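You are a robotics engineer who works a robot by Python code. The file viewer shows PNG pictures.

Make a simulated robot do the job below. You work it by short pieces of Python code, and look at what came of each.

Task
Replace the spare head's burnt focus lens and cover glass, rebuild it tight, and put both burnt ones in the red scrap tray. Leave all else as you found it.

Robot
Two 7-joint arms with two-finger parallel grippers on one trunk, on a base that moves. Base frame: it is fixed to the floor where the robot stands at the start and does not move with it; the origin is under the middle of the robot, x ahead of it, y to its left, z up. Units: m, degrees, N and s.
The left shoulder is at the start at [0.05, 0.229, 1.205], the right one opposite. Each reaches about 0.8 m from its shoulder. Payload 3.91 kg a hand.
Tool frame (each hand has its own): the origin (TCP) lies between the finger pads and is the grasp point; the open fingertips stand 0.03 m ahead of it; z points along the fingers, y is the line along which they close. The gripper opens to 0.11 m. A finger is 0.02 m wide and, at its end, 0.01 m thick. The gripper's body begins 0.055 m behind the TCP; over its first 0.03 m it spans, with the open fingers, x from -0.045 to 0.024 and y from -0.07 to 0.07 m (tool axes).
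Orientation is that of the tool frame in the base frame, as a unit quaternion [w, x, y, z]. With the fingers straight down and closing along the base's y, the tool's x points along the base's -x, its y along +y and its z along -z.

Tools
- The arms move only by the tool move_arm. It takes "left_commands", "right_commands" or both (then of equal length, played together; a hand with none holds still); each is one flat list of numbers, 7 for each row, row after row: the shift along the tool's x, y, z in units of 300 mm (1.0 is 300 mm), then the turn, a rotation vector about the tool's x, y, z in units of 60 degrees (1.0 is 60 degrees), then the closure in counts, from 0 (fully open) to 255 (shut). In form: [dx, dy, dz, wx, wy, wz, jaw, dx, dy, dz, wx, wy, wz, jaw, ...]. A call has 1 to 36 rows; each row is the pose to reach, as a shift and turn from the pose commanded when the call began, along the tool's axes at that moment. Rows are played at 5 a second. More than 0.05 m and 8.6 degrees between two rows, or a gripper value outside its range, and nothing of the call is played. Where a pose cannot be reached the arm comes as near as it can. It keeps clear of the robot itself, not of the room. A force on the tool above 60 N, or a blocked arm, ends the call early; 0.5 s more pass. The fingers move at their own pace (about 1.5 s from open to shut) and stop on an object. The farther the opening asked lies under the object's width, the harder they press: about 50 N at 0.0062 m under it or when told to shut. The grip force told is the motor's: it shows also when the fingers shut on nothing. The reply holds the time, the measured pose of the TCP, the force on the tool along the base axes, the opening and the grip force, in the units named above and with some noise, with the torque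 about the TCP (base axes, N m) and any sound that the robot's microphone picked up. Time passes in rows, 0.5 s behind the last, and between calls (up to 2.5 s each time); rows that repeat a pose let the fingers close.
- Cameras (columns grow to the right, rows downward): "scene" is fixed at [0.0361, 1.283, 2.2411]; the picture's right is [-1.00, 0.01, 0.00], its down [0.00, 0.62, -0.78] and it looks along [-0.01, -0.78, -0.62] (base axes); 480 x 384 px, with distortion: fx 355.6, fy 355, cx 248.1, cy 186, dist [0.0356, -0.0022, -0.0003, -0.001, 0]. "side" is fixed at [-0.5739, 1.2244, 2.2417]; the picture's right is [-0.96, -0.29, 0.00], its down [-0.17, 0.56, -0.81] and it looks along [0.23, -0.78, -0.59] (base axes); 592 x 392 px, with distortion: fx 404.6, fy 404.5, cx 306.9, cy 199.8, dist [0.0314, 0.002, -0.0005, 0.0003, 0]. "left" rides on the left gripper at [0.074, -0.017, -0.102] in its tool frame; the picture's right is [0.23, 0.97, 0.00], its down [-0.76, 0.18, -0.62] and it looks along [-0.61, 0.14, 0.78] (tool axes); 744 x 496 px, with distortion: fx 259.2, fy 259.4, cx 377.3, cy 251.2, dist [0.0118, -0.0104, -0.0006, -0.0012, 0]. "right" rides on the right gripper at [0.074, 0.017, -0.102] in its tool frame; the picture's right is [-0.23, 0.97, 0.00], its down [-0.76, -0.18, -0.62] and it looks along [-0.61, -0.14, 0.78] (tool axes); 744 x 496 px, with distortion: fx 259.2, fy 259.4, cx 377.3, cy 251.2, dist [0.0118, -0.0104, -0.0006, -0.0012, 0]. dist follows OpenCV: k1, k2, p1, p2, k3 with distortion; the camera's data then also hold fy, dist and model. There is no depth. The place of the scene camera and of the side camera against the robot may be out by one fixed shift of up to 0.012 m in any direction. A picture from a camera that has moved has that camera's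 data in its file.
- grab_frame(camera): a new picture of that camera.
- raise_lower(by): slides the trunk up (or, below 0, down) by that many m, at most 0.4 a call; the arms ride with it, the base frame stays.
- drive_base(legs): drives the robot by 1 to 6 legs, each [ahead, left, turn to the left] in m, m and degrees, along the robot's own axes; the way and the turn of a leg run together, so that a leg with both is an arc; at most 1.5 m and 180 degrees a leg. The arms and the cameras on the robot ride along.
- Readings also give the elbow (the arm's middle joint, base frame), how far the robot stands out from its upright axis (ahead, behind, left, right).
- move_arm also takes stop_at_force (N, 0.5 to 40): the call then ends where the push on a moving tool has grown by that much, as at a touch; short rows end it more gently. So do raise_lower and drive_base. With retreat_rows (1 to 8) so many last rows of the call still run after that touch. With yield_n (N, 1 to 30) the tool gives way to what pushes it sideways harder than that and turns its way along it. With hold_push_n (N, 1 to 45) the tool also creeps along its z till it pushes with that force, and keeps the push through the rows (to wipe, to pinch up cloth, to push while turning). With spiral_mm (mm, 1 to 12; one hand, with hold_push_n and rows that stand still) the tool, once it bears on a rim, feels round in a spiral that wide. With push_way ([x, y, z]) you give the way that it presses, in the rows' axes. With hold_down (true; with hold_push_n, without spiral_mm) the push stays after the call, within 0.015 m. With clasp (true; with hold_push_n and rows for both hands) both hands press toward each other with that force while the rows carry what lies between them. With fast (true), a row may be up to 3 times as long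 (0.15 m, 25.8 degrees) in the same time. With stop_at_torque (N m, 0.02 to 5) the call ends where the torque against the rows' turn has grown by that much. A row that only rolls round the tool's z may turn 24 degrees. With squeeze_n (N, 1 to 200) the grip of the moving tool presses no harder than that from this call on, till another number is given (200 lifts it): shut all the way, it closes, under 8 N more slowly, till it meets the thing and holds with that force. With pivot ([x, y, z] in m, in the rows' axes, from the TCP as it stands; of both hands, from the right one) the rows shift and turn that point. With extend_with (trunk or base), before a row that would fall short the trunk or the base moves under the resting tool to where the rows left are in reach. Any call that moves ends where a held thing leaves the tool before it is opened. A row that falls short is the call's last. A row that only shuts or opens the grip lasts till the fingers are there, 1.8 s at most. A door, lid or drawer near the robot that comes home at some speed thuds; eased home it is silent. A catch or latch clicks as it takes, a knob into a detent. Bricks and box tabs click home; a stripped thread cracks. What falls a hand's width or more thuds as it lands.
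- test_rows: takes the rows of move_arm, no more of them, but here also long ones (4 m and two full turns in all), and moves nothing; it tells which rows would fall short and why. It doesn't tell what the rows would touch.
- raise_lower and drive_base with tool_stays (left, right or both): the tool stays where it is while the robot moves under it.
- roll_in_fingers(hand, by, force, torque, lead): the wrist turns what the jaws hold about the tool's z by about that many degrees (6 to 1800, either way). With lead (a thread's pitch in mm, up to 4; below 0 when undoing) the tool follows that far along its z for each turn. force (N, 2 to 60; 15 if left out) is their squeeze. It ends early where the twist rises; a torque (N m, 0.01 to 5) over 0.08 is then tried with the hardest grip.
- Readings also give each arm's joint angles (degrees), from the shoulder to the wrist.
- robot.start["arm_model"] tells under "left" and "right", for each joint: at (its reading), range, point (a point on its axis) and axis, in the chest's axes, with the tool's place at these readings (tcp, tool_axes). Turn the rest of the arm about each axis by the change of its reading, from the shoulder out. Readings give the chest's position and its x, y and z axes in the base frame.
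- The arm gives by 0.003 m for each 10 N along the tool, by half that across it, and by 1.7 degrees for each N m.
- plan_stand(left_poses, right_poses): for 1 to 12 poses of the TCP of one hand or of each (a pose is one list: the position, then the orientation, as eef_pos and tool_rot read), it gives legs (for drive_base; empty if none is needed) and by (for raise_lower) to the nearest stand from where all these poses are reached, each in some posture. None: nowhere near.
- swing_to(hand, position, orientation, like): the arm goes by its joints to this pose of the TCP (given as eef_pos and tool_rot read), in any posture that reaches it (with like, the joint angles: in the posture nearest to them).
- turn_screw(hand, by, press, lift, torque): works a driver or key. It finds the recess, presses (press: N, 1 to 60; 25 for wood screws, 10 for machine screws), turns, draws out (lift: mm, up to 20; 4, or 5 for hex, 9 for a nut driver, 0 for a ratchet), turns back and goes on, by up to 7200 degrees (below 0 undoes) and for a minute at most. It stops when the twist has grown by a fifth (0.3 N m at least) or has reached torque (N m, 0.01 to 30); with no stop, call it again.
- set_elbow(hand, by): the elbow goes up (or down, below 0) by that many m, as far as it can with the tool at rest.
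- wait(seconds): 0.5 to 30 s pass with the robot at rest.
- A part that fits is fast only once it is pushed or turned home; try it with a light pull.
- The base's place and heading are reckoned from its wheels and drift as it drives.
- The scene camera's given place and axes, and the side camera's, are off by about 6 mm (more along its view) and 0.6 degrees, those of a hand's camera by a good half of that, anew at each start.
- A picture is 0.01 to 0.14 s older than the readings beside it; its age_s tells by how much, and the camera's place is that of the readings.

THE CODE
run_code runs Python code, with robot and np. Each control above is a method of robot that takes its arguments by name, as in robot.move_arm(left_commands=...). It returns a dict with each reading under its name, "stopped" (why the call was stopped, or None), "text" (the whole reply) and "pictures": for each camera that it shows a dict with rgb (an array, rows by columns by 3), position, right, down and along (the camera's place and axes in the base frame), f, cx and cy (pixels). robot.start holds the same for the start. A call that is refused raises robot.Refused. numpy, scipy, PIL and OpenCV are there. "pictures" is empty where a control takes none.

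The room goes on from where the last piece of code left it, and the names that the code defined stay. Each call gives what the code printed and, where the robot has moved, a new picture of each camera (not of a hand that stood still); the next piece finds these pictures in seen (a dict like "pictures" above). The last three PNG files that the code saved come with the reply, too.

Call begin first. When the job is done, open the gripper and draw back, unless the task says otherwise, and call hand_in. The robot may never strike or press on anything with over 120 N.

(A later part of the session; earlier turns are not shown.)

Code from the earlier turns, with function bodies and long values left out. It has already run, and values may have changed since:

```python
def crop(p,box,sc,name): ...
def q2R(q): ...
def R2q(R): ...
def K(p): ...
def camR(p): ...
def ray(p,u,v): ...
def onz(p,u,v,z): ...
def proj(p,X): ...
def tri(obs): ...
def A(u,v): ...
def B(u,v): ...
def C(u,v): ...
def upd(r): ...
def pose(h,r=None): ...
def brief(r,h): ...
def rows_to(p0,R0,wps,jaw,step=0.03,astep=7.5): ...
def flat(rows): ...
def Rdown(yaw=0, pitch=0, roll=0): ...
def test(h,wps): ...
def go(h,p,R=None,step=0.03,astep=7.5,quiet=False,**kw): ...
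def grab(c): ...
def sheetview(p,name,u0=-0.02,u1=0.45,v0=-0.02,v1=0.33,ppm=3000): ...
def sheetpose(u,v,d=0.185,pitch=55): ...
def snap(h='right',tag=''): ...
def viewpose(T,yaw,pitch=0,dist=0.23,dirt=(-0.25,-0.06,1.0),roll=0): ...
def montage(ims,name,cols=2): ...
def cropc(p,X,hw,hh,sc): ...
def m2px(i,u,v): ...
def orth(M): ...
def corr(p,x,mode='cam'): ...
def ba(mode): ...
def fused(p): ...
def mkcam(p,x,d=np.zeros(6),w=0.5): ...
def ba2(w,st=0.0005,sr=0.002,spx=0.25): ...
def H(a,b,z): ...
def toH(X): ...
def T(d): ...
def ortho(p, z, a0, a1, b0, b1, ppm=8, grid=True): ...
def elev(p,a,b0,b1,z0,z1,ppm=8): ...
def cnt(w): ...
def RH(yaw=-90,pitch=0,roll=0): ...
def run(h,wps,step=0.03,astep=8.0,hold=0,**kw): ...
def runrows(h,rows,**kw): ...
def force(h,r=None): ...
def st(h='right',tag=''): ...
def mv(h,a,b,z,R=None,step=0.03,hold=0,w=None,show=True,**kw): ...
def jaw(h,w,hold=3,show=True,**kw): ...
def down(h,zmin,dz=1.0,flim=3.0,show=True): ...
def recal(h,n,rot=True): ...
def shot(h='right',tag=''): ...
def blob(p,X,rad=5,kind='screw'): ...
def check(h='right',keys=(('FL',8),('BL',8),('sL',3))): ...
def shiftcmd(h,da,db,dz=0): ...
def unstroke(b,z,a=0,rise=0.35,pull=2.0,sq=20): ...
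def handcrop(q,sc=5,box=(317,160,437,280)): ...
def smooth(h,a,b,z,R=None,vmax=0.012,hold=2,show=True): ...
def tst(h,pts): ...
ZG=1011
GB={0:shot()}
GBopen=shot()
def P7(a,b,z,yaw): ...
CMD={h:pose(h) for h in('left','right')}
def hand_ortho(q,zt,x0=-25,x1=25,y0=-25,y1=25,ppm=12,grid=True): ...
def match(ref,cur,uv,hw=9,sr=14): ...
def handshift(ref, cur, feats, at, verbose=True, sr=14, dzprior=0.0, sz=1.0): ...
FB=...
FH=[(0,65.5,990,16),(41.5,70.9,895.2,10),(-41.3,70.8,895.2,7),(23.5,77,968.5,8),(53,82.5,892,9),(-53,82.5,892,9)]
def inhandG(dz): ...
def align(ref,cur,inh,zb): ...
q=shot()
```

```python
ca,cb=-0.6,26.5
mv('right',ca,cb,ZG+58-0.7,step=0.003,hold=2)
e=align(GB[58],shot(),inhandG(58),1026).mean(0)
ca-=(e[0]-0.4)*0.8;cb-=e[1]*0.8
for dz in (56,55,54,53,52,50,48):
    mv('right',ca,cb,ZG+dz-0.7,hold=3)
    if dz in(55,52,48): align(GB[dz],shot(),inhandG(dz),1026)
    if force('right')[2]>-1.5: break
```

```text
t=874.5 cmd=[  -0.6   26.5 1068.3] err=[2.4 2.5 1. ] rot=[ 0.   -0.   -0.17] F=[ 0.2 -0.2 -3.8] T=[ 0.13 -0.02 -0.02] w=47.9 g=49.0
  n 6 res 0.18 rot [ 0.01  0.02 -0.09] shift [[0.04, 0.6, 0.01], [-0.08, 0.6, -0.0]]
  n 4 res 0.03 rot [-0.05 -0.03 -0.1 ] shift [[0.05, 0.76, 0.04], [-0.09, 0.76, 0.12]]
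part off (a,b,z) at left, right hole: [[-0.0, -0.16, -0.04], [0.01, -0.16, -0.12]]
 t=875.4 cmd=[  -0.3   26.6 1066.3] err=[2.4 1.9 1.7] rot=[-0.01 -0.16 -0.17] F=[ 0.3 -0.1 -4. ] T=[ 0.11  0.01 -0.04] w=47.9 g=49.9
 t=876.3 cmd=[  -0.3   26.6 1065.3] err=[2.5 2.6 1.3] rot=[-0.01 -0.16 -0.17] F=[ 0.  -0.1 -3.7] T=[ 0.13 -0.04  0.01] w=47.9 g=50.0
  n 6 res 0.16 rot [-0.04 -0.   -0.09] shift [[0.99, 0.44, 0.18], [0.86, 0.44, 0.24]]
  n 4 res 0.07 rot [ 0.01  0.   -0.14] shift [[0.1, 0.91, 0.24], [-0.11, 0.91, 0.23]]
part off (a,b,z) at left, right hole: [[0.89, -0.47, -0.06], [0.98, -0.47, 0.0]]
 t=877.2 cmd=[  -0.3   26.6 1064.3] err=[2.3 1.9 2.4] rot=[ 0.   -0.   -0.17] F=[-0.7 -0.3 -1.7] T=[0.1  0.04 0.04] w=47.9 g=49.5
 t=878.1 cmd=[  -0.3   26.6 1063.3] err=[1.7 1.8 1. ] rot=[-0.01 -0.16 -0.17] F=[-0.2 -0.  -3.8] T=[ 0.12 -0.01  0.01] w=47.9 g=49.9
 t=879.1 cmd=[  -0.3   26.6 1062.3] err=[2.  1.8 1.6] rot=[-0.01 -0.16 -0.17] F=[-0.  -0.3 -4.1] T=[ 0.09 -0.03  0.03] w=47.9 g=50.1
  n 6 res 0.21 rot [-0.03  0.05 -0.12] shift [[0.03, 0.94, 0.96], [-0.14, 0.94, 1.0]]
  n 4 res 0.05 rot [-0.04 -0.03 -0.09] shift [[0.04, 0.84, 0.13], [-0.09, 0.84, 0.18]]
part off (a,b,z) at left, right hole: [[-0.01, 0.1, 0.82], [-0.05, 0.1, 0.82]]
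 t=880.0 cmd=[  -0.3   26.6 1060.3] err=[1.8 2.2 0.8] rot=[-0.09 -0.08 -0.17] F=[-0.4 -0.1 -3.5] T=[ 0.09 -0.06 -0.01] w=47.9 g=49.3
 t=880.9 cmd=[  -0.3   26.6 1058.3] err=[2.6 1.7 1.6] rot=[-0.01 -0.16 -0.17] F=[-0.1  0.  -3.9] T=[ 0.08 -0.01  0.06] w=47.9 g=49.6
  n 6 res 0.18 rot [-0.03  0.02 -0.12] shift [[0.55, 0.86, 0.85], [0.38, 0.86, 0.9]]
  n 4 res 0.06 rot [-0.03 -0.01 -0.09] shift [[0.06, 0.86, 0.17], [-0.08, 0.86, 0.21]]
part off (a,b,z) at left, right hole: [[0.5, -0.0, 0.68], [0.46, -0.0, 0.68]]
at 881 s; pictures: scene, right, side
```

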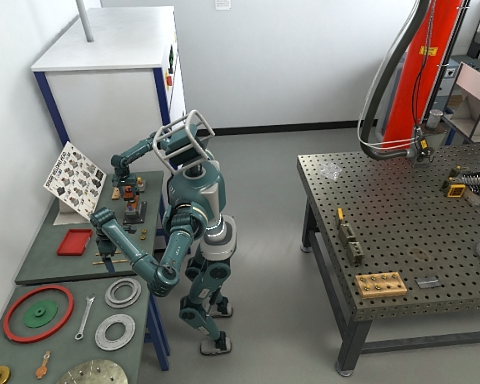

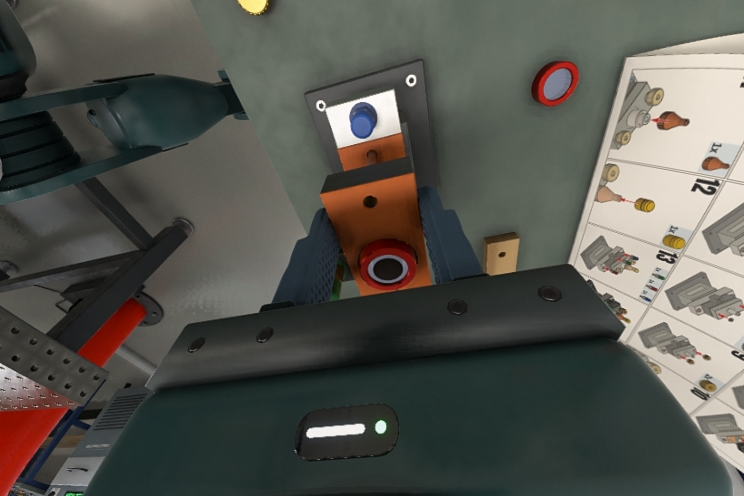

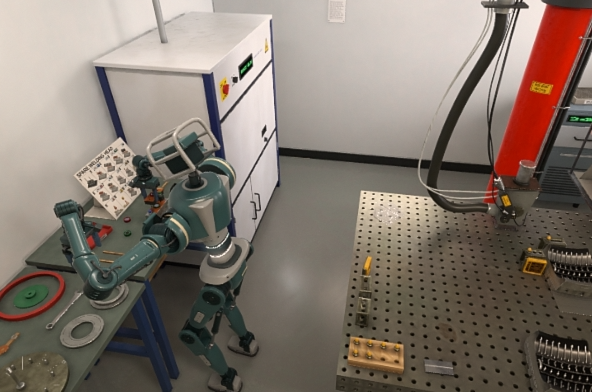

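```python
ims=[]
for dz in (42,36,33,31,29,27,24,18,12,8,6,4,2,1,0,-1,-2,-3):
    mv('right',-0.4,26.4,ZG+dz-1.2,hold=3,step=0.003)
    if dz in(24,): ims.append(handcrop(shot(),4,(290,90,470,300)))
    if force('right')[2]>1: break
q=shot();ims.append(handcrop(q,4,(290,90,470,300)));montage(ims,'a.png',2)
align(GB[0],q,inhandG(0),971)
```

```text
t=882.2 cmd=[  -0.4   26.4 1051.8] err=[2.2 2.7 1.2] rot=[ 0.   -0.   -0.17] F=[-0.1  0.1 -4.2] T=[ 0.09 -0.01 -0.03] w=47.9 g=49.6
 t=883.3 cmd=[  -0.4   26.4 1045.8] err=[2.5 2.  2. ] rot=[-0.09 -0.08 -0.17] F=[-0.3 -0.5 -3.7] T=[ 0.07  0.01 -0.02] w=47.9 g=49.6
 t=884.4 cmd=[  -0.4   26.4 1042.8] err=[1.9 1.4 0.6] rot=[-0.25 -0.07 -0.08] F=[-1.  -1.9 -3.5] T=[0.04 0.03 0.  ] w=47.9 g=49.9
 t=885.3 cmd=[  -0.4   26.4 1040.8] err=[2.9 1.8 0.9] rot=[-0.16  0.01 -0.08] F=[-1.1 -0.8 -3.8] T=[ 0.1   0.01 -0.02] w=47.9 g=49.9
 t=886.2 cmd=[  -0.4   26.4 1038.8] err=[3.2 3.1 1.1] rot=[-0.25 -0.07 -0.08] F=[-0.7 -2.7 -3.2] T=[ 0.07  0.03 -0.07] w=47.9 g=49.8
 t=887.1 cmd=[  -0.4   26.4 1036.8] err=[2.3 2.3 0.9] rot=[-0.16  0.01 -0.08] F=[-0.7 -0.8 -3.6] T=[ 0.12 -0.03  0.06] w=47.9 g=49.7
 t=888.0 cmd=[  -0.4   26.4 1033.8] err=[1.9 2.7 1. ] rot=[-0.25 -0.07 -0.08] F=[-0.8 -2.5 -2.9] T=[0.07 0.   0.  ] w=47.9 g=49.4
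 t=889.3 cmd=[  -0.4   26.4 1027.8] err=[3.4 2.7 0.2] rot=[-0.16  0.01 -0.08] F=[-0.8 -2.7 -2.9] T=[ 0.08  0.02 -0.01] w=47.9 g=49.7
 t=890.6 cmd=[  -0.4   26.4 1021.8] err=[1.8 2.7 1.9] rot=[-0.25 -0.07 -0.08] F=[ 0.2 -3.5 -2.8] T=[ 0.03 -0.04  0.01] w=47.9 g=49.7
 t=891.7 cmd=[  -0.4   26.4 1017.8] err=[3.2 2.9 1.8] rot=[-0.25 -0.07 -0.08] F=[-0.5 -3.2 -2.8] T=[0.03 0.01 0.03] w=47.9 g=50.2
 t=892.6 cmd=[  -0.4   26.4 1015.8] err=[2.4 1.3 0.9] rot=[-0.25 -0.07 -0.08] F=[-0.6 -3.4 -2.8] T=[-0.   -0.04  0.03] w=47.9 g=50.1
 t=893.5 cmd=[  -0.4   26.4 1013.8] err=[2.8 2.7 0.8] rot=[-0.25 -0.07 -0.08] F=[-0.9 -2.8 -2.5] T=[0.03 0.01 0.01] w=47.9 g=49.6
 t=894.4 cmd=[  -0.4   26.4 1011.8] err=[3.  2.1 1.5] rot=[-0.25 -0.07 -0.08] F=[-0.9 -3.4 -2.8] T=[ 0.05  0.02 -0.03] w=47.9 g=49.9
 t=895.3 cmd=[  -0.4   26.4 1010.8] err=[2.7 2.1 2. ] rot=[-0.16  0.01 -0.08] F=[ 0.6 -1.9 -2.8] T=[ 0.04 -0.01  0.03] w=47.9 g=49.9
 t=896.2 cmd=[  -0.4   26.4 1009.8] err=[1.5 2.9 2.1] rot=[-0.25 -0.07 -0.08] F=[ 0.2 -3.1 -2.5] T=[0.03 0.02 0.03] w=47.9 g=50.3
 t=897.1 cmd=[  -0.4   26.4 1008.8] err=[1.3 3.  2.6] rot=[-0.33 -0.14 -0.08] F=[ 1.5 -3.6 -1.6] T=[0.   0.01 0.01] w=47.9 g=50.6
 t=898.0 cmd=[  -0.4   26.4 1007.8] err=[1.4 3.  3.6] rot=[-0.16  0.01 -0.08] F=[-0.1 -3.  -0.9] T=[0.08 0.02 0.03] w=47.9 g=50.0
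 t=898.9 cmd=[  -0.4   26.4 1006.8] err=[3.6 2.3 4.9] rot=[-0.16  0.01 -0.08] F=[-0.9 -3.6  1.7] T=[ 0.05  0.07 -0.02] w=47.9 g=49.8
  n 6 res 0.16 rot [ 0.08  0.1  -0.09] shift [[0.14, 0.94, -0.13], [0.01, 0.94, -0.25]]
  n 4 res 0.31 rot [-0.07  0.03  0.02] shift [[0.08, 0.94, 0.23], [0.11, 0.94, 0.33]]
part off (a,b,z) at left, right hole: [[0.06, -0.01, -0.36], [-0.1, -0.01, -0.58]]
at 899 s; pictures: scene, right, side, a.png
```

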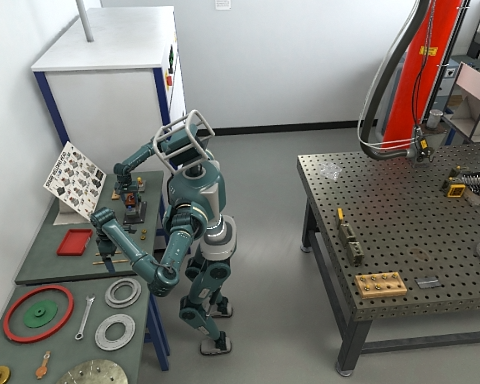

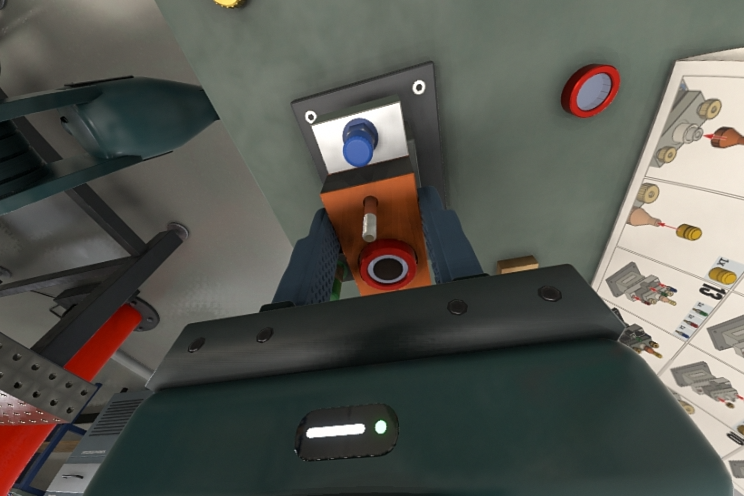

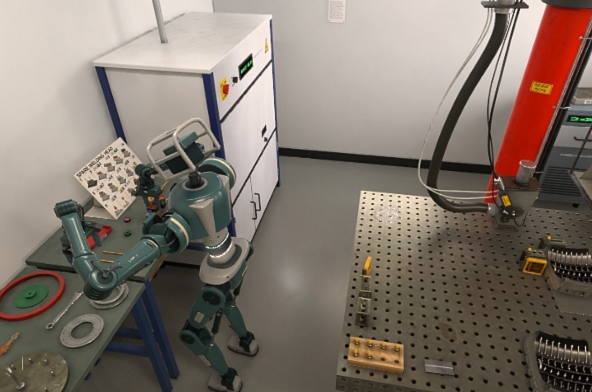

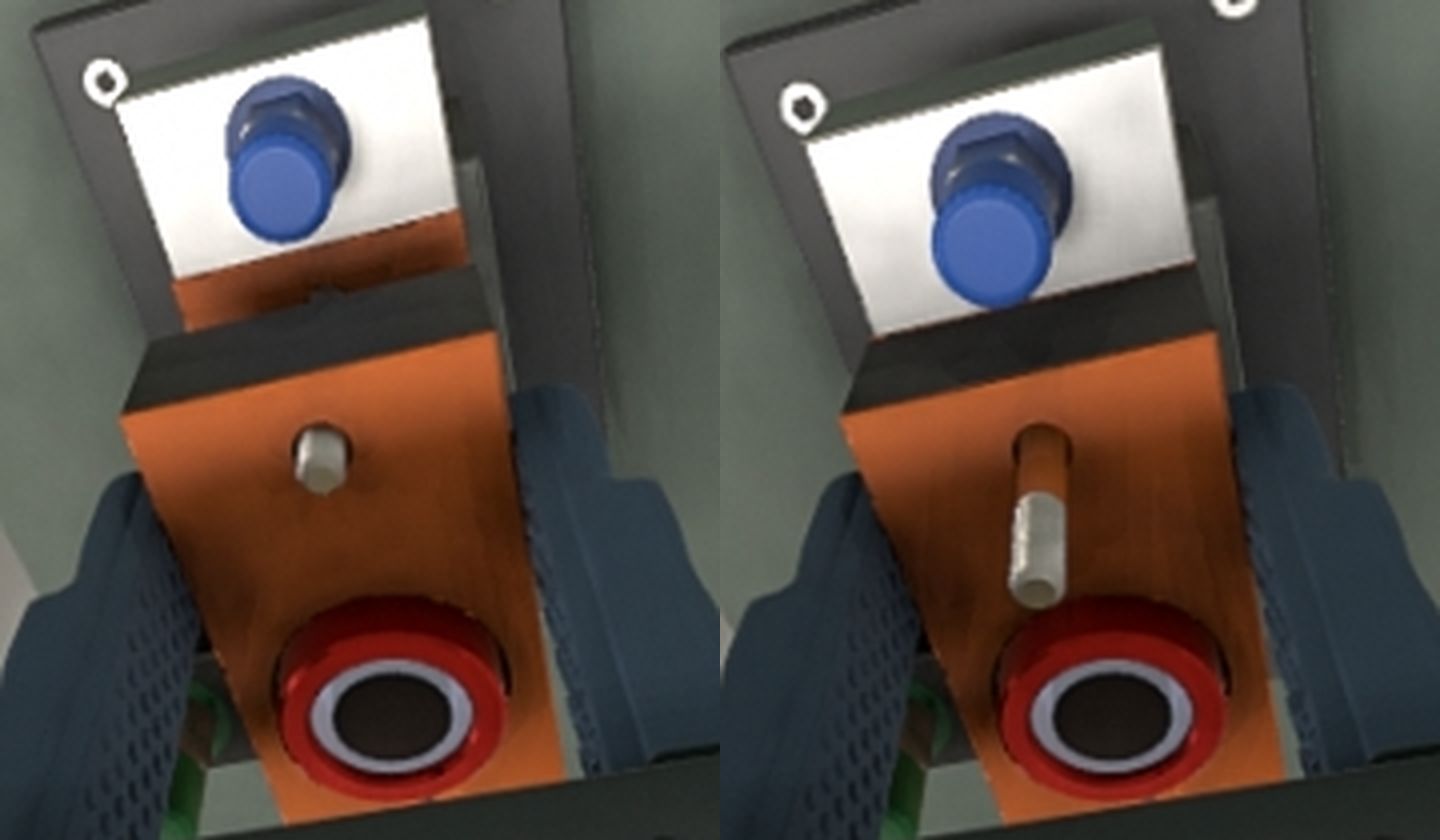

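```python
mv('right',-0.4,25.8,1008.5,hold=2)
jaw('right',52);jaw('right',60)
mv('right',-0.4,25.8,1075,step=0.01)
mv('right',0,-1,1075,RH(-40),w=42)
mv('right',0,-1,1060,step=0.006,hold=2); q=shot()
mv('right',0,-1,1040,step=0.005,hold=3); R40=shot()
montage([ortho(k,999.5,-45,35,-55,60,7.5) for k in (q,R40)],'a.png',2)
```

```text
t=899.6 cmd=[  -0.4   25.8 1008.5] err=[3.5 2.8 3.2] rot=[ 0.08 -0.09 -0.24] F=[ 0.2 -1.   0. ] T=[ 0.11  0.04 -0.05] w=47.9 g=49.7
jaw t=901.0 cmd=[  -0.4   25.8 1008.5] err=[2.9 2.9 1. ] rot=[ 0.08 -0.09 -0.24] F=[ 0.1 -0.1 -0.1] T=[-0.01  0.    0.  ] w=52.2 g=0.0
jaw t=902.2 cmd=[  -0.4   25.8 1008.5] err=[2.9 2.9 1.1] rot=[ 0.08 -0.09 -0.24] F=[-0.  -0.1  0.3] T=[ 0.01 -0.    0.  ] w=60.0 g=0.0
 t=904.0 cmd=[  -0.4   25.8 1075. ] err=[1.8 0.9 1.2] rot=[ 0.08 -0.09 -0.24] F=[ 0.1  0.3 -0.1] T=[-0.01 -0.02  0.  ] w=60.0 g=0.0
 t=905.7 cmd=[   0.   -1. 1075.] err=[2.4 2.7 1.4] rot=[0.04 0.11 0.04] F=[-0.5 -0.2 -0.6] T=[-0.03  0.04  0.05] w=42.2 g=0.0
 t=907.0 cmd=[   0.   -1. 1060.] err=[1.5 3.  2.7] rot=[ 0.04  0.11 -0.07] F=[-0.2 -0.3 -0.2] T=[-0.   -0.01 -0.01] w=42.2 g=0.0
 t=908.7 cmd=[   0.   -1. 1040.] err=[3.1 2.3 1.4] rot=[ 0.04  0.11 -0.07] F=[ 0.  -0.1 -0.1] T=[0.   0.01 0.  ] w=42.2 g=0.1
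at 909 s; pictures: scene, right, side, a.png
```

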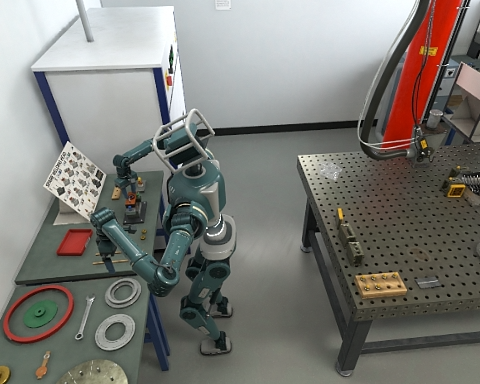

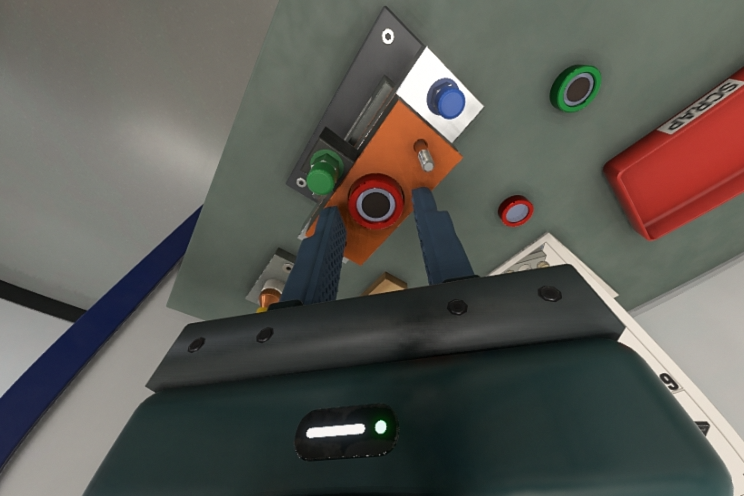

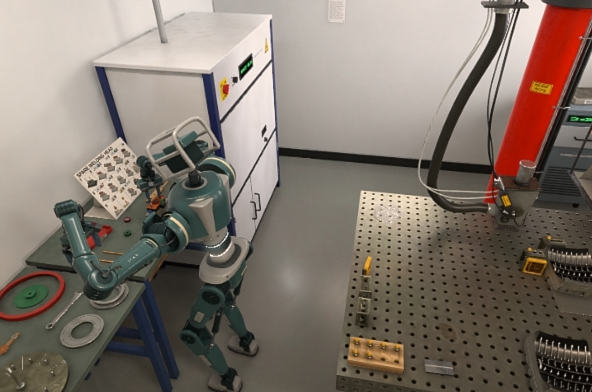

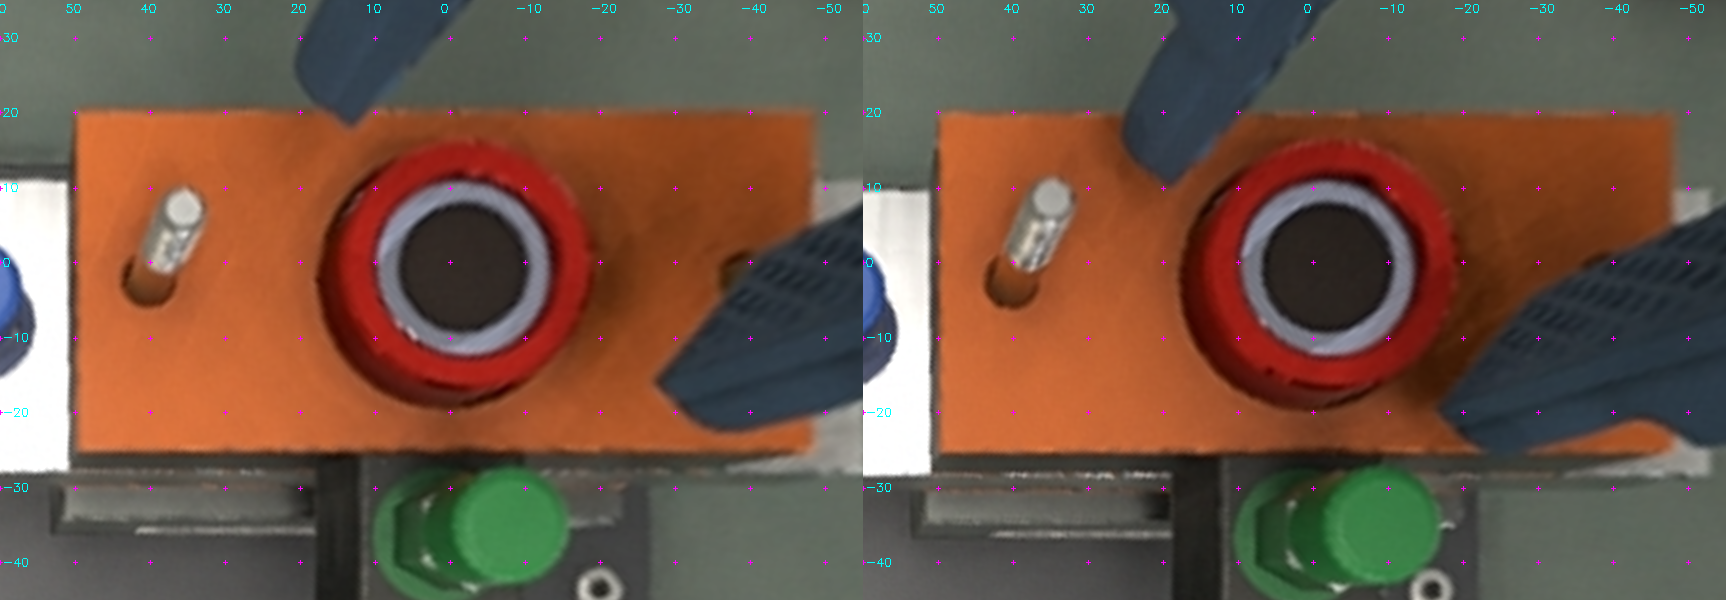

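```python
ra,rb=-0.4,-1.7
mv('right',ra,rb,1030,step=0.004,hold=3)
assert down('right',1018,dz=1,flim=1.5,show=False); st()
zt=toH(CMD['right'][0])[2]; print(zt)
ZR=zt+2.5
mv('right',ra,rb,ZR,hold=2)
jaw('right',0,hold=6,squeeze_n=15)
LR={0:shot()}
for dz in (2,4,6,8,10,13,18):
    mv('right',ra,rb,ZR+dz,hold=3); LR[dz]=shot()
    if force('right')[2]<-6: break
montage([handcrop(LR[k],4,(300,110,455,290)) for k in (0,8,dz)],'a.png',3)
```

```text
t=910.0 cmd=[  -0.4   -1.7 1030. ] err=[1.1 3.4 1.2] rot=[ 0.04  0.11 -0.07] F=[-0.  -0.1 -0.3] T=[ 0.03 -0.    0.  ] w=42.2 g=0.0
 t=916.3 cmd=[  -0.4   -1.7 1023. ] err=[1.4 2.6 3.7] rot=[-0.11  0.04 -0.07] F=[ 0.2 -0.4  2.4] T=[-0.03  0.05  0.01] w=42.1 g=0.1
1023.0
 t=917.0 cmd=[  -0.4   -1.7 1025.5] err=[0.9 3.  1.6] rot=[ 0.04  0.11 -0.07] F=[ 0.  -0.2  0.3] T=[0.   0.02 0.01] w=42.1 g=0.1
jaw t=919.6 cmd=[  -0.4   -1.7 1025.5] err=[1.1 2.5 1.7] rot=[ 0.04  0.11 -0.07] F=[-0.1  0.2 -0. ] T=[-0.   -0.02  0.  ] w=32.7 g=11.6
 t=920.5 cmd=[  -0.4   -1.7 1027.5] err=[0.7 2.8 0.3] rot=[ 0.04  0.11 -0.07] F=[ 0.1 -0.  -0.3] T=[-0.   -0.01  0.01] w=32.7 g=11.3
 t=921.4 cmd=[  -0.4   -1.7 1029.5] err=[0.6 3.6 2.1] rot=[ 0.04  0.11 -0.07] F=[-0.   0.4 -0. ] T=[ 0.03 -0.03  0.  ] w=32.7 g=11.1
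 t=922.3 cmd=[  -0.4   -1.7 1031.5] err=[1.7 3.9 0.7] rot=[ 0.04  0.11 -0.07] F=[-0.1  0.2 -0.2] T=[ 0.03 -0.   -0.01] w=32.7 g=11.1
 t=923.2 cmd=[  -0.4   -1.7 1033.5] err=[2.8 2.2 0.8] rot=[ 0.04  0.11 -0.07] F=[ 0.3 -0.1 -0.5] T=[-0.01  0.    0.02] w=32.7 g=10.6
 t=924.1 cmd=[  -0.4   -1.7 1035.5] err=[1.7 2.3 1.9] rot=[ 0.04  0.11 -0.07] F=[-0.  -0.2 -0.6] T=[ 0.02 -0.03  0.01] w=32.7 g=10.5
 t=925.0 cmd=[  -0.4   -1.7 1038.5] err=[1.1 2.7 1.4] rot=[ 0.04  0.11 -0.07] F=[ 0.   0.  -0.3] T=[0.   0.01 0.  ] w=32.7 g=11.6
 t=925.9 cmd=[  -0.4   -1.7 1043.5] err=[2.2 2.7 1.8] rot=[ 0.04  0.11 -0.07] F=[-0.4  0.1 -0.3] T=[0.   0.   0.02] w=32.7 g=10.6
at 926 s; pictures: scene, right, side, a.png
```

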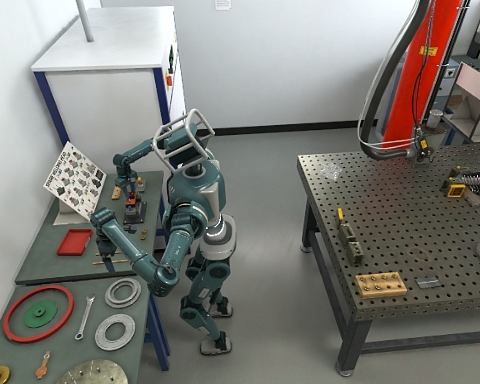

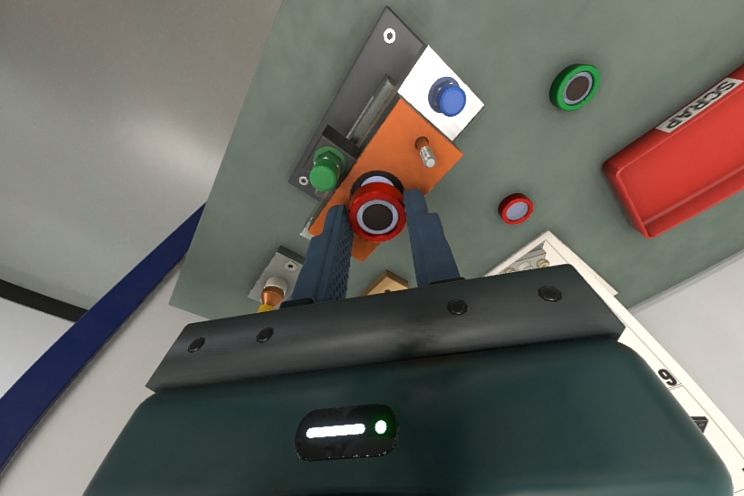

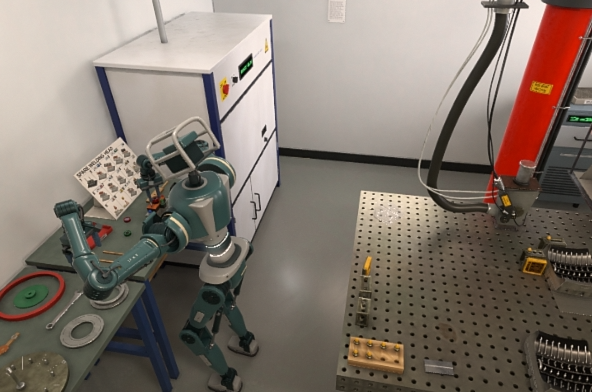

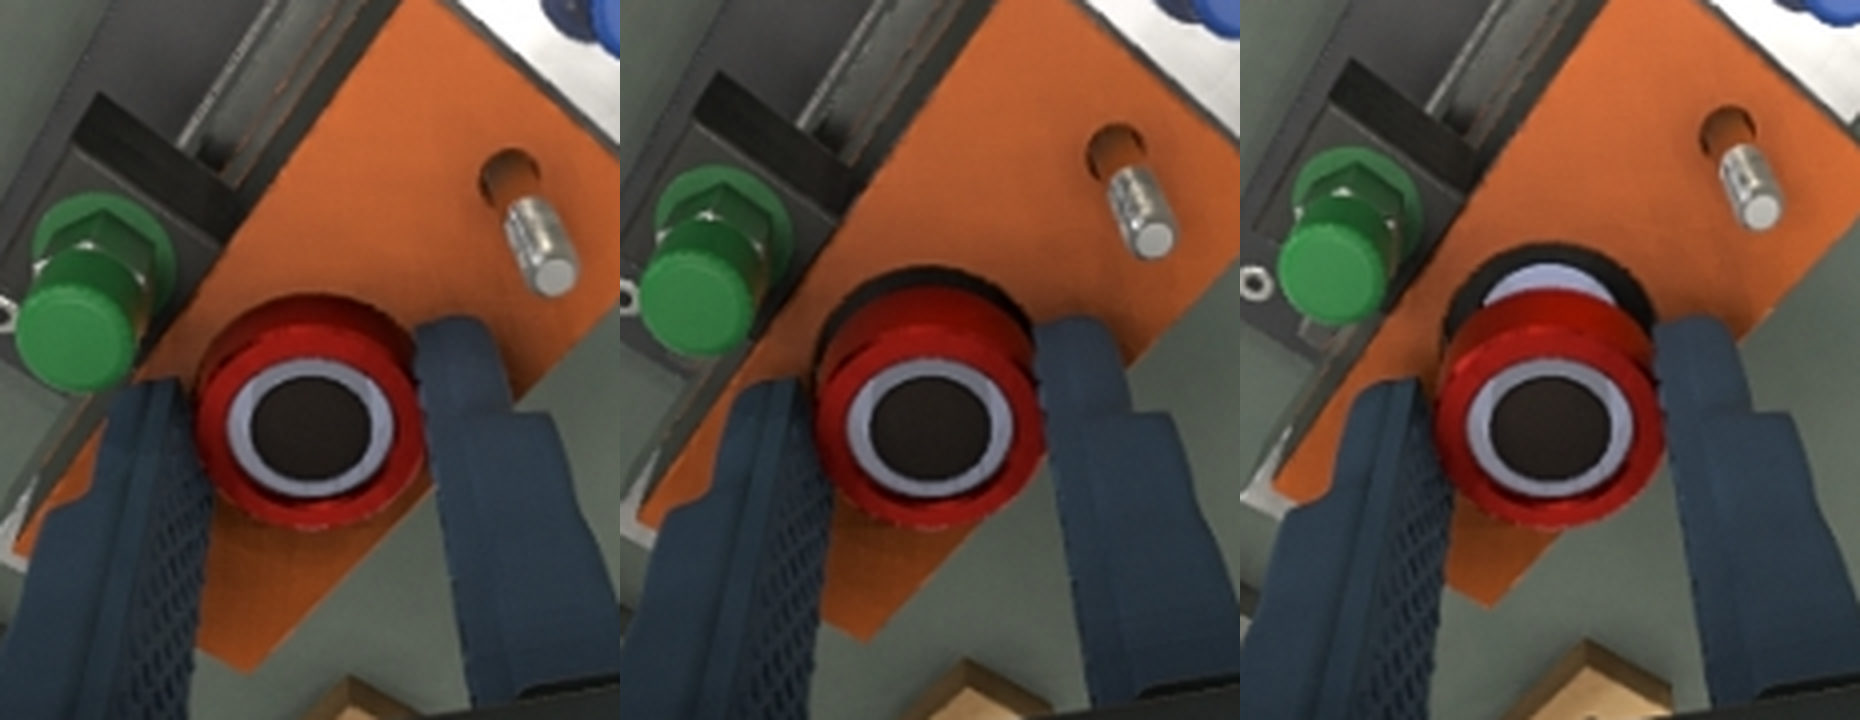

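```python
mv('right',ra,rb,1085,step=0.012)
smooth('right',95,205,1085,vmax=0.025)
smooth('right',95,205,926,vmax=0.02)
assert down('right',908,dz=1,flim=1.2,show=False); st()
zb2=toH(CMD['right'][0])[2]; print(zb2)
mv('right',95,205,zb2+0.6,hold=1)
jaw('right',43)
mv('right',95,205,975,step=0.012)
tst('right',[(166,36,990,-40),(166,36,914,-40)])
mv('right',166,60,1000)
mv('right',166,36,1000)
mv('right',166,36,945,step=0.01,hold=2); q=shot(); ortho(q,890,135,195,5,70,10).save('b.png')
```

```text
t=927.2 cmd=[  -0.4   -1.7 1085. ] err=[1.1 2.5 1.1] rot=[ 0.04  0.11 -0.07] F=[-0.8 -0.  -0.6] T=[ 0.01 -0.01 -0.01] w=32.7 g=11.0
 t=930.7 cmd=[  95.  205. 1085.] err=[2.5 2.  1.4] rot=[ 0.04  0.11 -0.07] F=[ 0.5  0.1 -0.2] T=[-0.03  0.04  0.02] w=32.7 g=11.5
 t=933.8 cmd=[ 95. 205. 926.] err=[2.7 4.4 0.8] rot=[-0.06  0.15 -0.07] F=[ 0.3 -0.3 -0.3] T=[ 0.01  0.01 -0.03] w=32.7 g=11.0
 t=943.7 cmd=[ 95. 205. 915.] err=[3.  3.1 2.6] rot=[ 0.04  0.11 -0.07] F=[-0.1 -0.4  2.4] T=[0.01 0.01 0.01] w=32.7 g=11.2
915.0
 t=944.2 cmd=[ 95.  205.  915.6] err=[2.9 3.1 2. ] rot=[-0.06  0.15 -0.07] F=[ 1.1 -1.  -0.2] T=[0.01 0.01 0.02] w=32.7 g=10.9
jaw t=945.4 cmd=[ 95.  205.  915.6] err=[3.2 2.3 2.1] rot=[ 0.04  0.11 -0.07] F=[0.1 0.2 0. ] T=[-0.02 -0.02 -0.01] w=42.6 g=0.0
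 t=946.8 cmd=[ 95. 205. 975.] err=[1.8 2.  3. ] rot=[ 0.04  0.11 -0.07] F=[-0.1 -0.2 -0.9] T=[-0.01  0.    0.  ] w=42.6 g=0.1
(166, 36, 914, -40) every row is in reach
 t=948.6 cmd=[ 166.   60. 1000.] err=[1.4 2.1 1.4] rot=[ 0.04  0.11 -0.07] F=[-0.1  0.1 -0.1] T=[0.   0.03 0.02] w=42.6 g=0.0
 t=949.2 cmd=[ 166.   36. 1000.] err=[1.4 2.7 2. ] rot=[ 0.04  0.11 -0.07] F=[ 0.2 -0.1 -0.5] T=[0.03 0.03 0.01] w=42.6 g=0.0
 t=950.8 cmd=[166.  36. 945.] err=[3.2 3.2 1.5] rot=[-0.06  0.15 -0.07] F=[ 0.5  0.1 -0.2] T=[ 0.05 -0.03  0.05] w=42.6 g=0.0
at 951 s; pictures: scene, right, side, b.png
```

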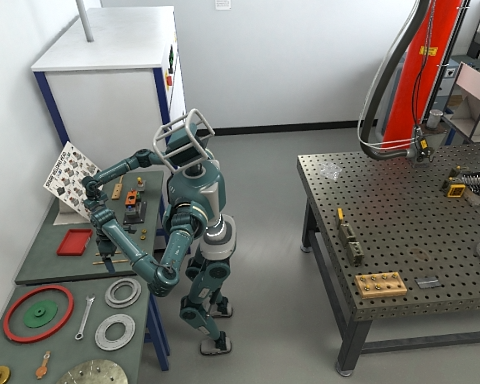

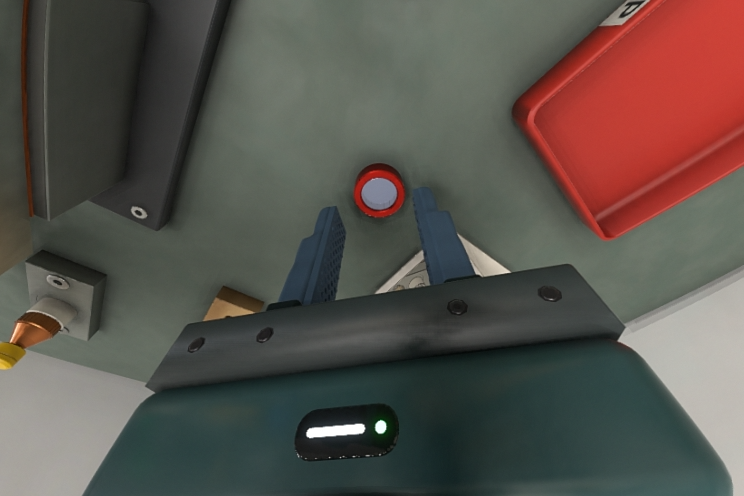

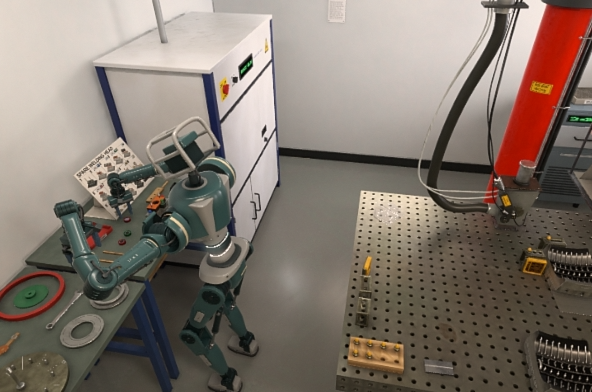

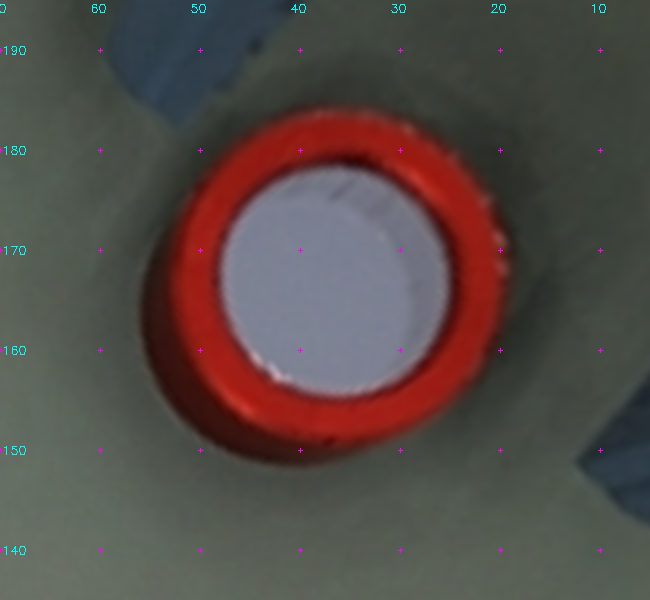

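```python
mv('right',167.2,36.2,926,step=0.006,hold=2)
mv('right',167.2,36.2,915.8,step=0.004,hold=2)
jaw('right',0,hold=6,squeeze_n=15)
mv('right',167.2,36.2,935,step=0.006,hold=2); NR=shot()
montage([hand_ortho(k,25) for k in (LR[18],NR)],'a.png',2)
smooth('right',160,36,1085,vmax=0.02)
smooth('right',ra,rb,1085,vmax=0.02)
smooth('right',ra,rb,ZR+18,vmax=0.008)
FR_=[(0,41.4,996,8),(0,41.4,1026,7),(0,65.5,990,16),(-35.5,0,1016,18),(-41.3,70.8,895.2,10),(23.5,77,968.5,9),(-23.5,77,968.5,9),(-23.3,51,996,8),(23.3,51,996,8),(23.3,-51,996,6)]
handshift(LR[18],shot(),FR_,[(0,0,996)])
mv('right',ra,rb,ZR+10,step=0.003,hold=2)
q=shot();handshift(LR[10],q,FR_,[(0,0,996)])
montage([handcrop(k,5,(300,120,455,280)) for k in (LR[10],q)],'b.png',2)
```

```text
t=952.1 cmd=[167.2  36.2 926. ] err=[1.3 2.8 1.3] rot=[-0.06  0.15 -0.07] F=[ 0.1 -0.4  0.2] T=[-0.04  0.   -0.01] w=42.6 g=0.0
 t=953.2 cmd=[167.2  36.2 915.8] err=[3.8 4.2 2.4] rot=[ 0.04  0.11 -0.07] F=[-0.2 -0.3 -0.2] T=[ 0.02 -0.    0.05] w=42.6 g=0.1
jaw t=955.6 cmd=[167.2  36.2 915.8] err=[3.8 4.3 2.4] rot=[ 0.04  0.11 -0.07] F=[ 0.  -0.1  0. ] T=[-0.   -0.02  0.02] w=32.9 g=9.7
 t=956.9 cmd=[167.2  36.2 935. ] err=[3.1 2.4 1.7] rot=[ 0.04  0.11 -0.07] F=[ 0.  -0.3 -0. ] T=[-0.01 -0.03 -0.01] w=32.9 g=9.6
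 t=959.8 cmd=[ 160.   36. 1085.] err=[1.9 2.5 1.8] rot=[ 0.04  0.11 -0.07] F=[ 0.  -0.1 -0.2] T=[0.01 0.05 0.02] w=32.9 g=9.9
 t=962.9 cmd=[  -0.4   -1.7 1085. ] err=[2.7 1.9 0.4] rot=[ 0.04  0.11 -0.07] F=[-0.1  0.1 -0.5] T=[ 0.01 -0.    0.  ] w=32.9 g=9.4
 t=965.2 cmd=[  -0.4   -1.7 1043.5] err=[3.9 1.9 1.4] rot=[ 0.04  0.11 -0.07] F=[ 0.2 -0.1 -0.2] T=[ 0.03  0.02 -0.02] w=32.9 g=9.4
  n 10 res 0.07 rot [-0.03 -0.06  0.03] shift [[0.89, 0.1, 0.46]]
 t=966.3 cmd=[  -0.4   -1.7 1035.5] err=[3.6 2.3 2.2] rot=[-0.06  0.15 -0.07] F=[-0.1 -0.1  0.1] T=[ 0.02 -0.02 -0.02] w=32.9 g=8.9
  n 10 res 0.08 rot [-0.05  0.01  0.04] shift [[0.16, 0.4, 0.23]]
at 966 s; pictures: scene, right, side, a.png, b.png
```

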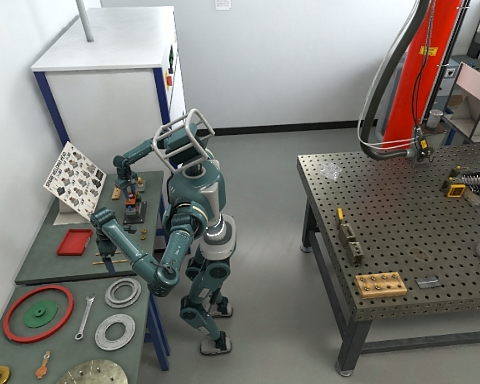

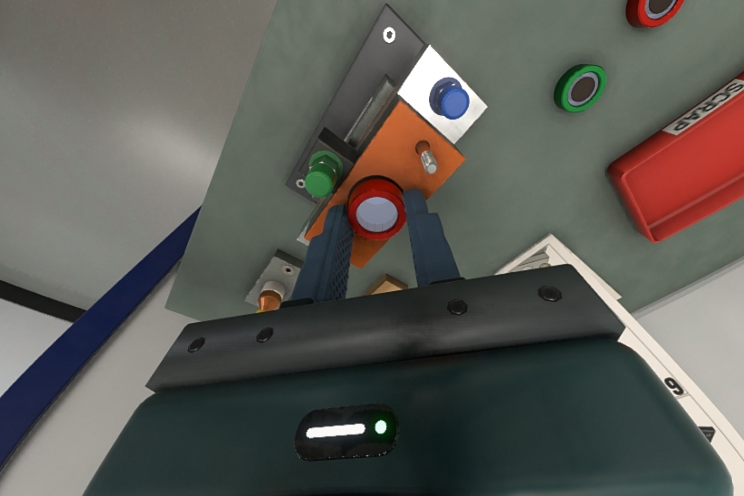

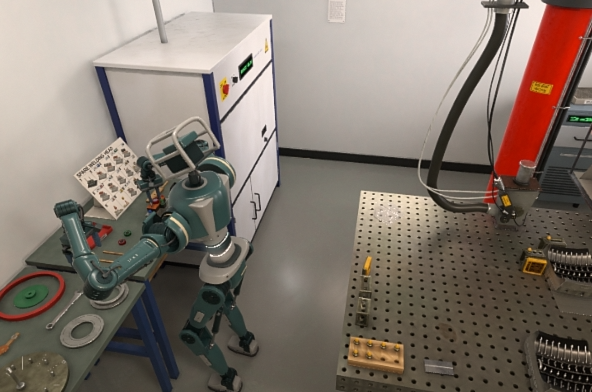

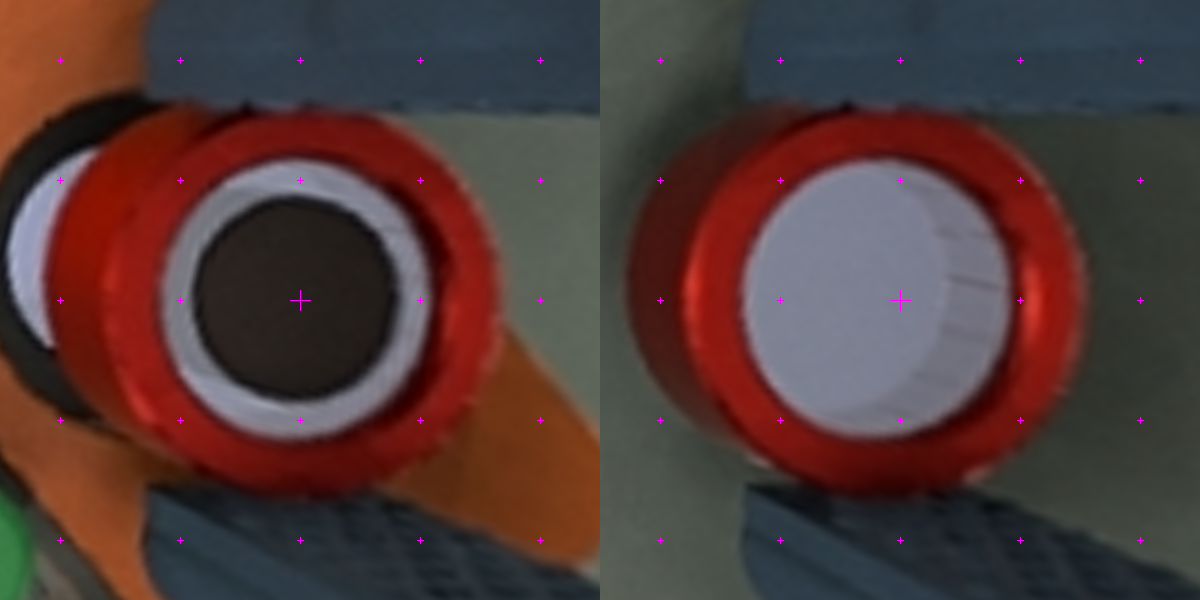

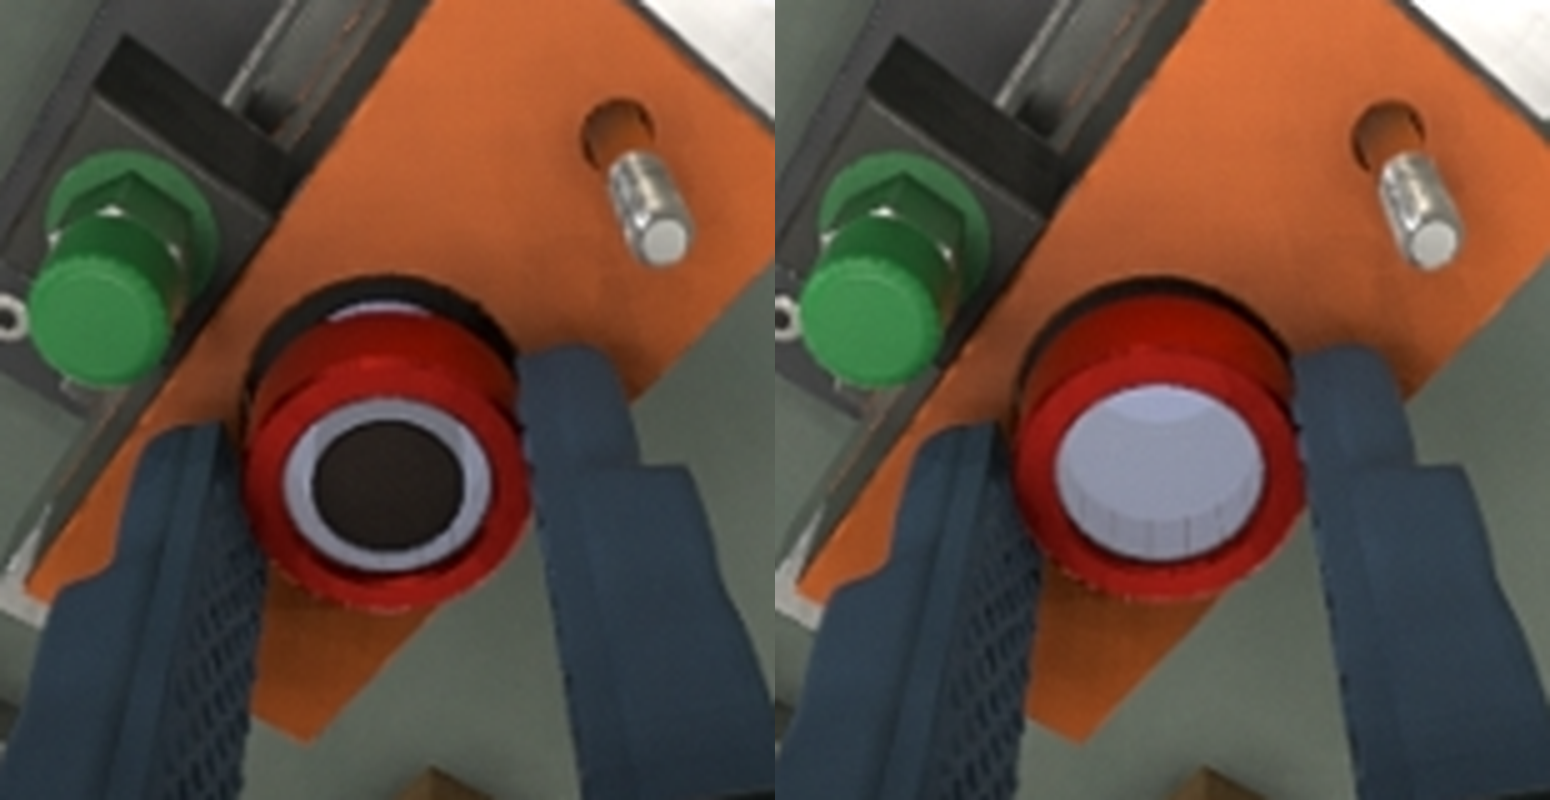

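```python
ra2,rb2=ra+0.7,rb-1.3
mv('right',ra2,rb2,ZR+8,hold=3)
e,_=handshift(LR[8],shot(),FR_,[(0,0,996)]); e=e[0]+[-1.0,0.85,0]; print('lens off',e)
ra2-=0.7*e[0];rb2-=0.7*e[1]
mv('right',ra2,rb2,ZR+7,hold=3)
hit=down('right',ZR-2,dz=1,flim=2.5)
q=shot();handshift(LR[0],q,FR_,[(0,0,996)])
montage([handcrop(k,5,(300,120,455,280)) for k in (LR[0],q)],'b.png',2)
```

```text
t=967.2 cmd=[   0.3   -3.  1033.5] err=[2.1 2.4 1.9] rot=[ 0.04  0.11 -0.07] F=[-0.4  0.2 -0.5] T=[0.01 0.01 0.01] w=32.9 g=9.7
  n 10 res 0.09 rot [-0.04 -0.   -0.02] shift [[0.06, -0.6, 0.07]]
lens off [-0.9447  0.2479  0.0671]
 t=968.1 cmd=[   1.    -3.2 1032.5] err=[2.8 2.9 1.7] rot=[ 0.04  0.11 -0.07] F=[-0.1  0.1 -0.6] T=[-0.01 -0.03  0.  ] w=32.9 g=9.7
 t=969.0 cmd=[   1.    -3.2 1031.5] err=[2.8 2.9 2.8] rot=[ 0.04  0.11 -0.07] F=[ 0.1  0.1 -0.3] T=[ 0.03  0.03 -0.02] w=32.9 g=9.9
 t=969.9 cmd=[   1.    -3.2 1030.5] err=[3.  3.7 1.4] rot=[ 0.04  0.11 -0.07] F=[-0.3 -0.1 -0.1] T=[-0.02  0.    0.01] w=32.9 g=9.5
 t=970.8 cmd=[   1.    -3.2 1029.5] err=[2.9 3.7 2.5] rot=[ 0.04  0.11 -0.07] F=[-0.2  0.2 -0.2] T=[ 0.    0.04 -0.01] w=32.9 g=9.6
 t=971.7 cmd=[   1.    -3.2 1028.5] err=[2.6 3.7 1.6] rot=[ 0.04  0.11 -0.07] F=[-0.2  0.2  0.2] T=[ 0.03  0.02 -0.01] w=32.9 g=10.1
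 t=972.6 cmd=[   1.    -3.2 1027.5] err=[2.3 3.9 2.2] rot=[ 0.04  0.11 -0.07] F=[-0.7  0.4  1.4] T=[-0.02  0.03  0.  ] w=32.9 g=9.6
 t=973.5 cmd=[   1.    -3.2 1026.5] err=[2.1 3.8 0.8] rot=[-0.06  0.15 -0.07] F=[-0.3  0.3  0. ] T=[ 0.03 -0.   -0.02] w=32.9 g=10.1
 t=974.4 cmd=[   1.    -3.2 1025.5] err=[2.5 3.9 1.5] rot=[-0.06  0.15 -0.07] F=[-1.2 -0.   0.8] T=[0.   0.02 0.03] w=32.9 g=9.9
 t=975.3 cmd=[   1.    -3.2 1024.5] err=[2.4 3.9 2.5] rot=[ 0.04  0.11 -0.07] F=[0.2 0.2 2.6] T=[0.   0.   0.01] w=32.9 g=9.4
  n 10 res 0.33 rot [-0.08 -0.08 -0.24] shift [[1.87, -0.61, 0.04]]
at 975 s; pictures: scene, right, side, b.png
```

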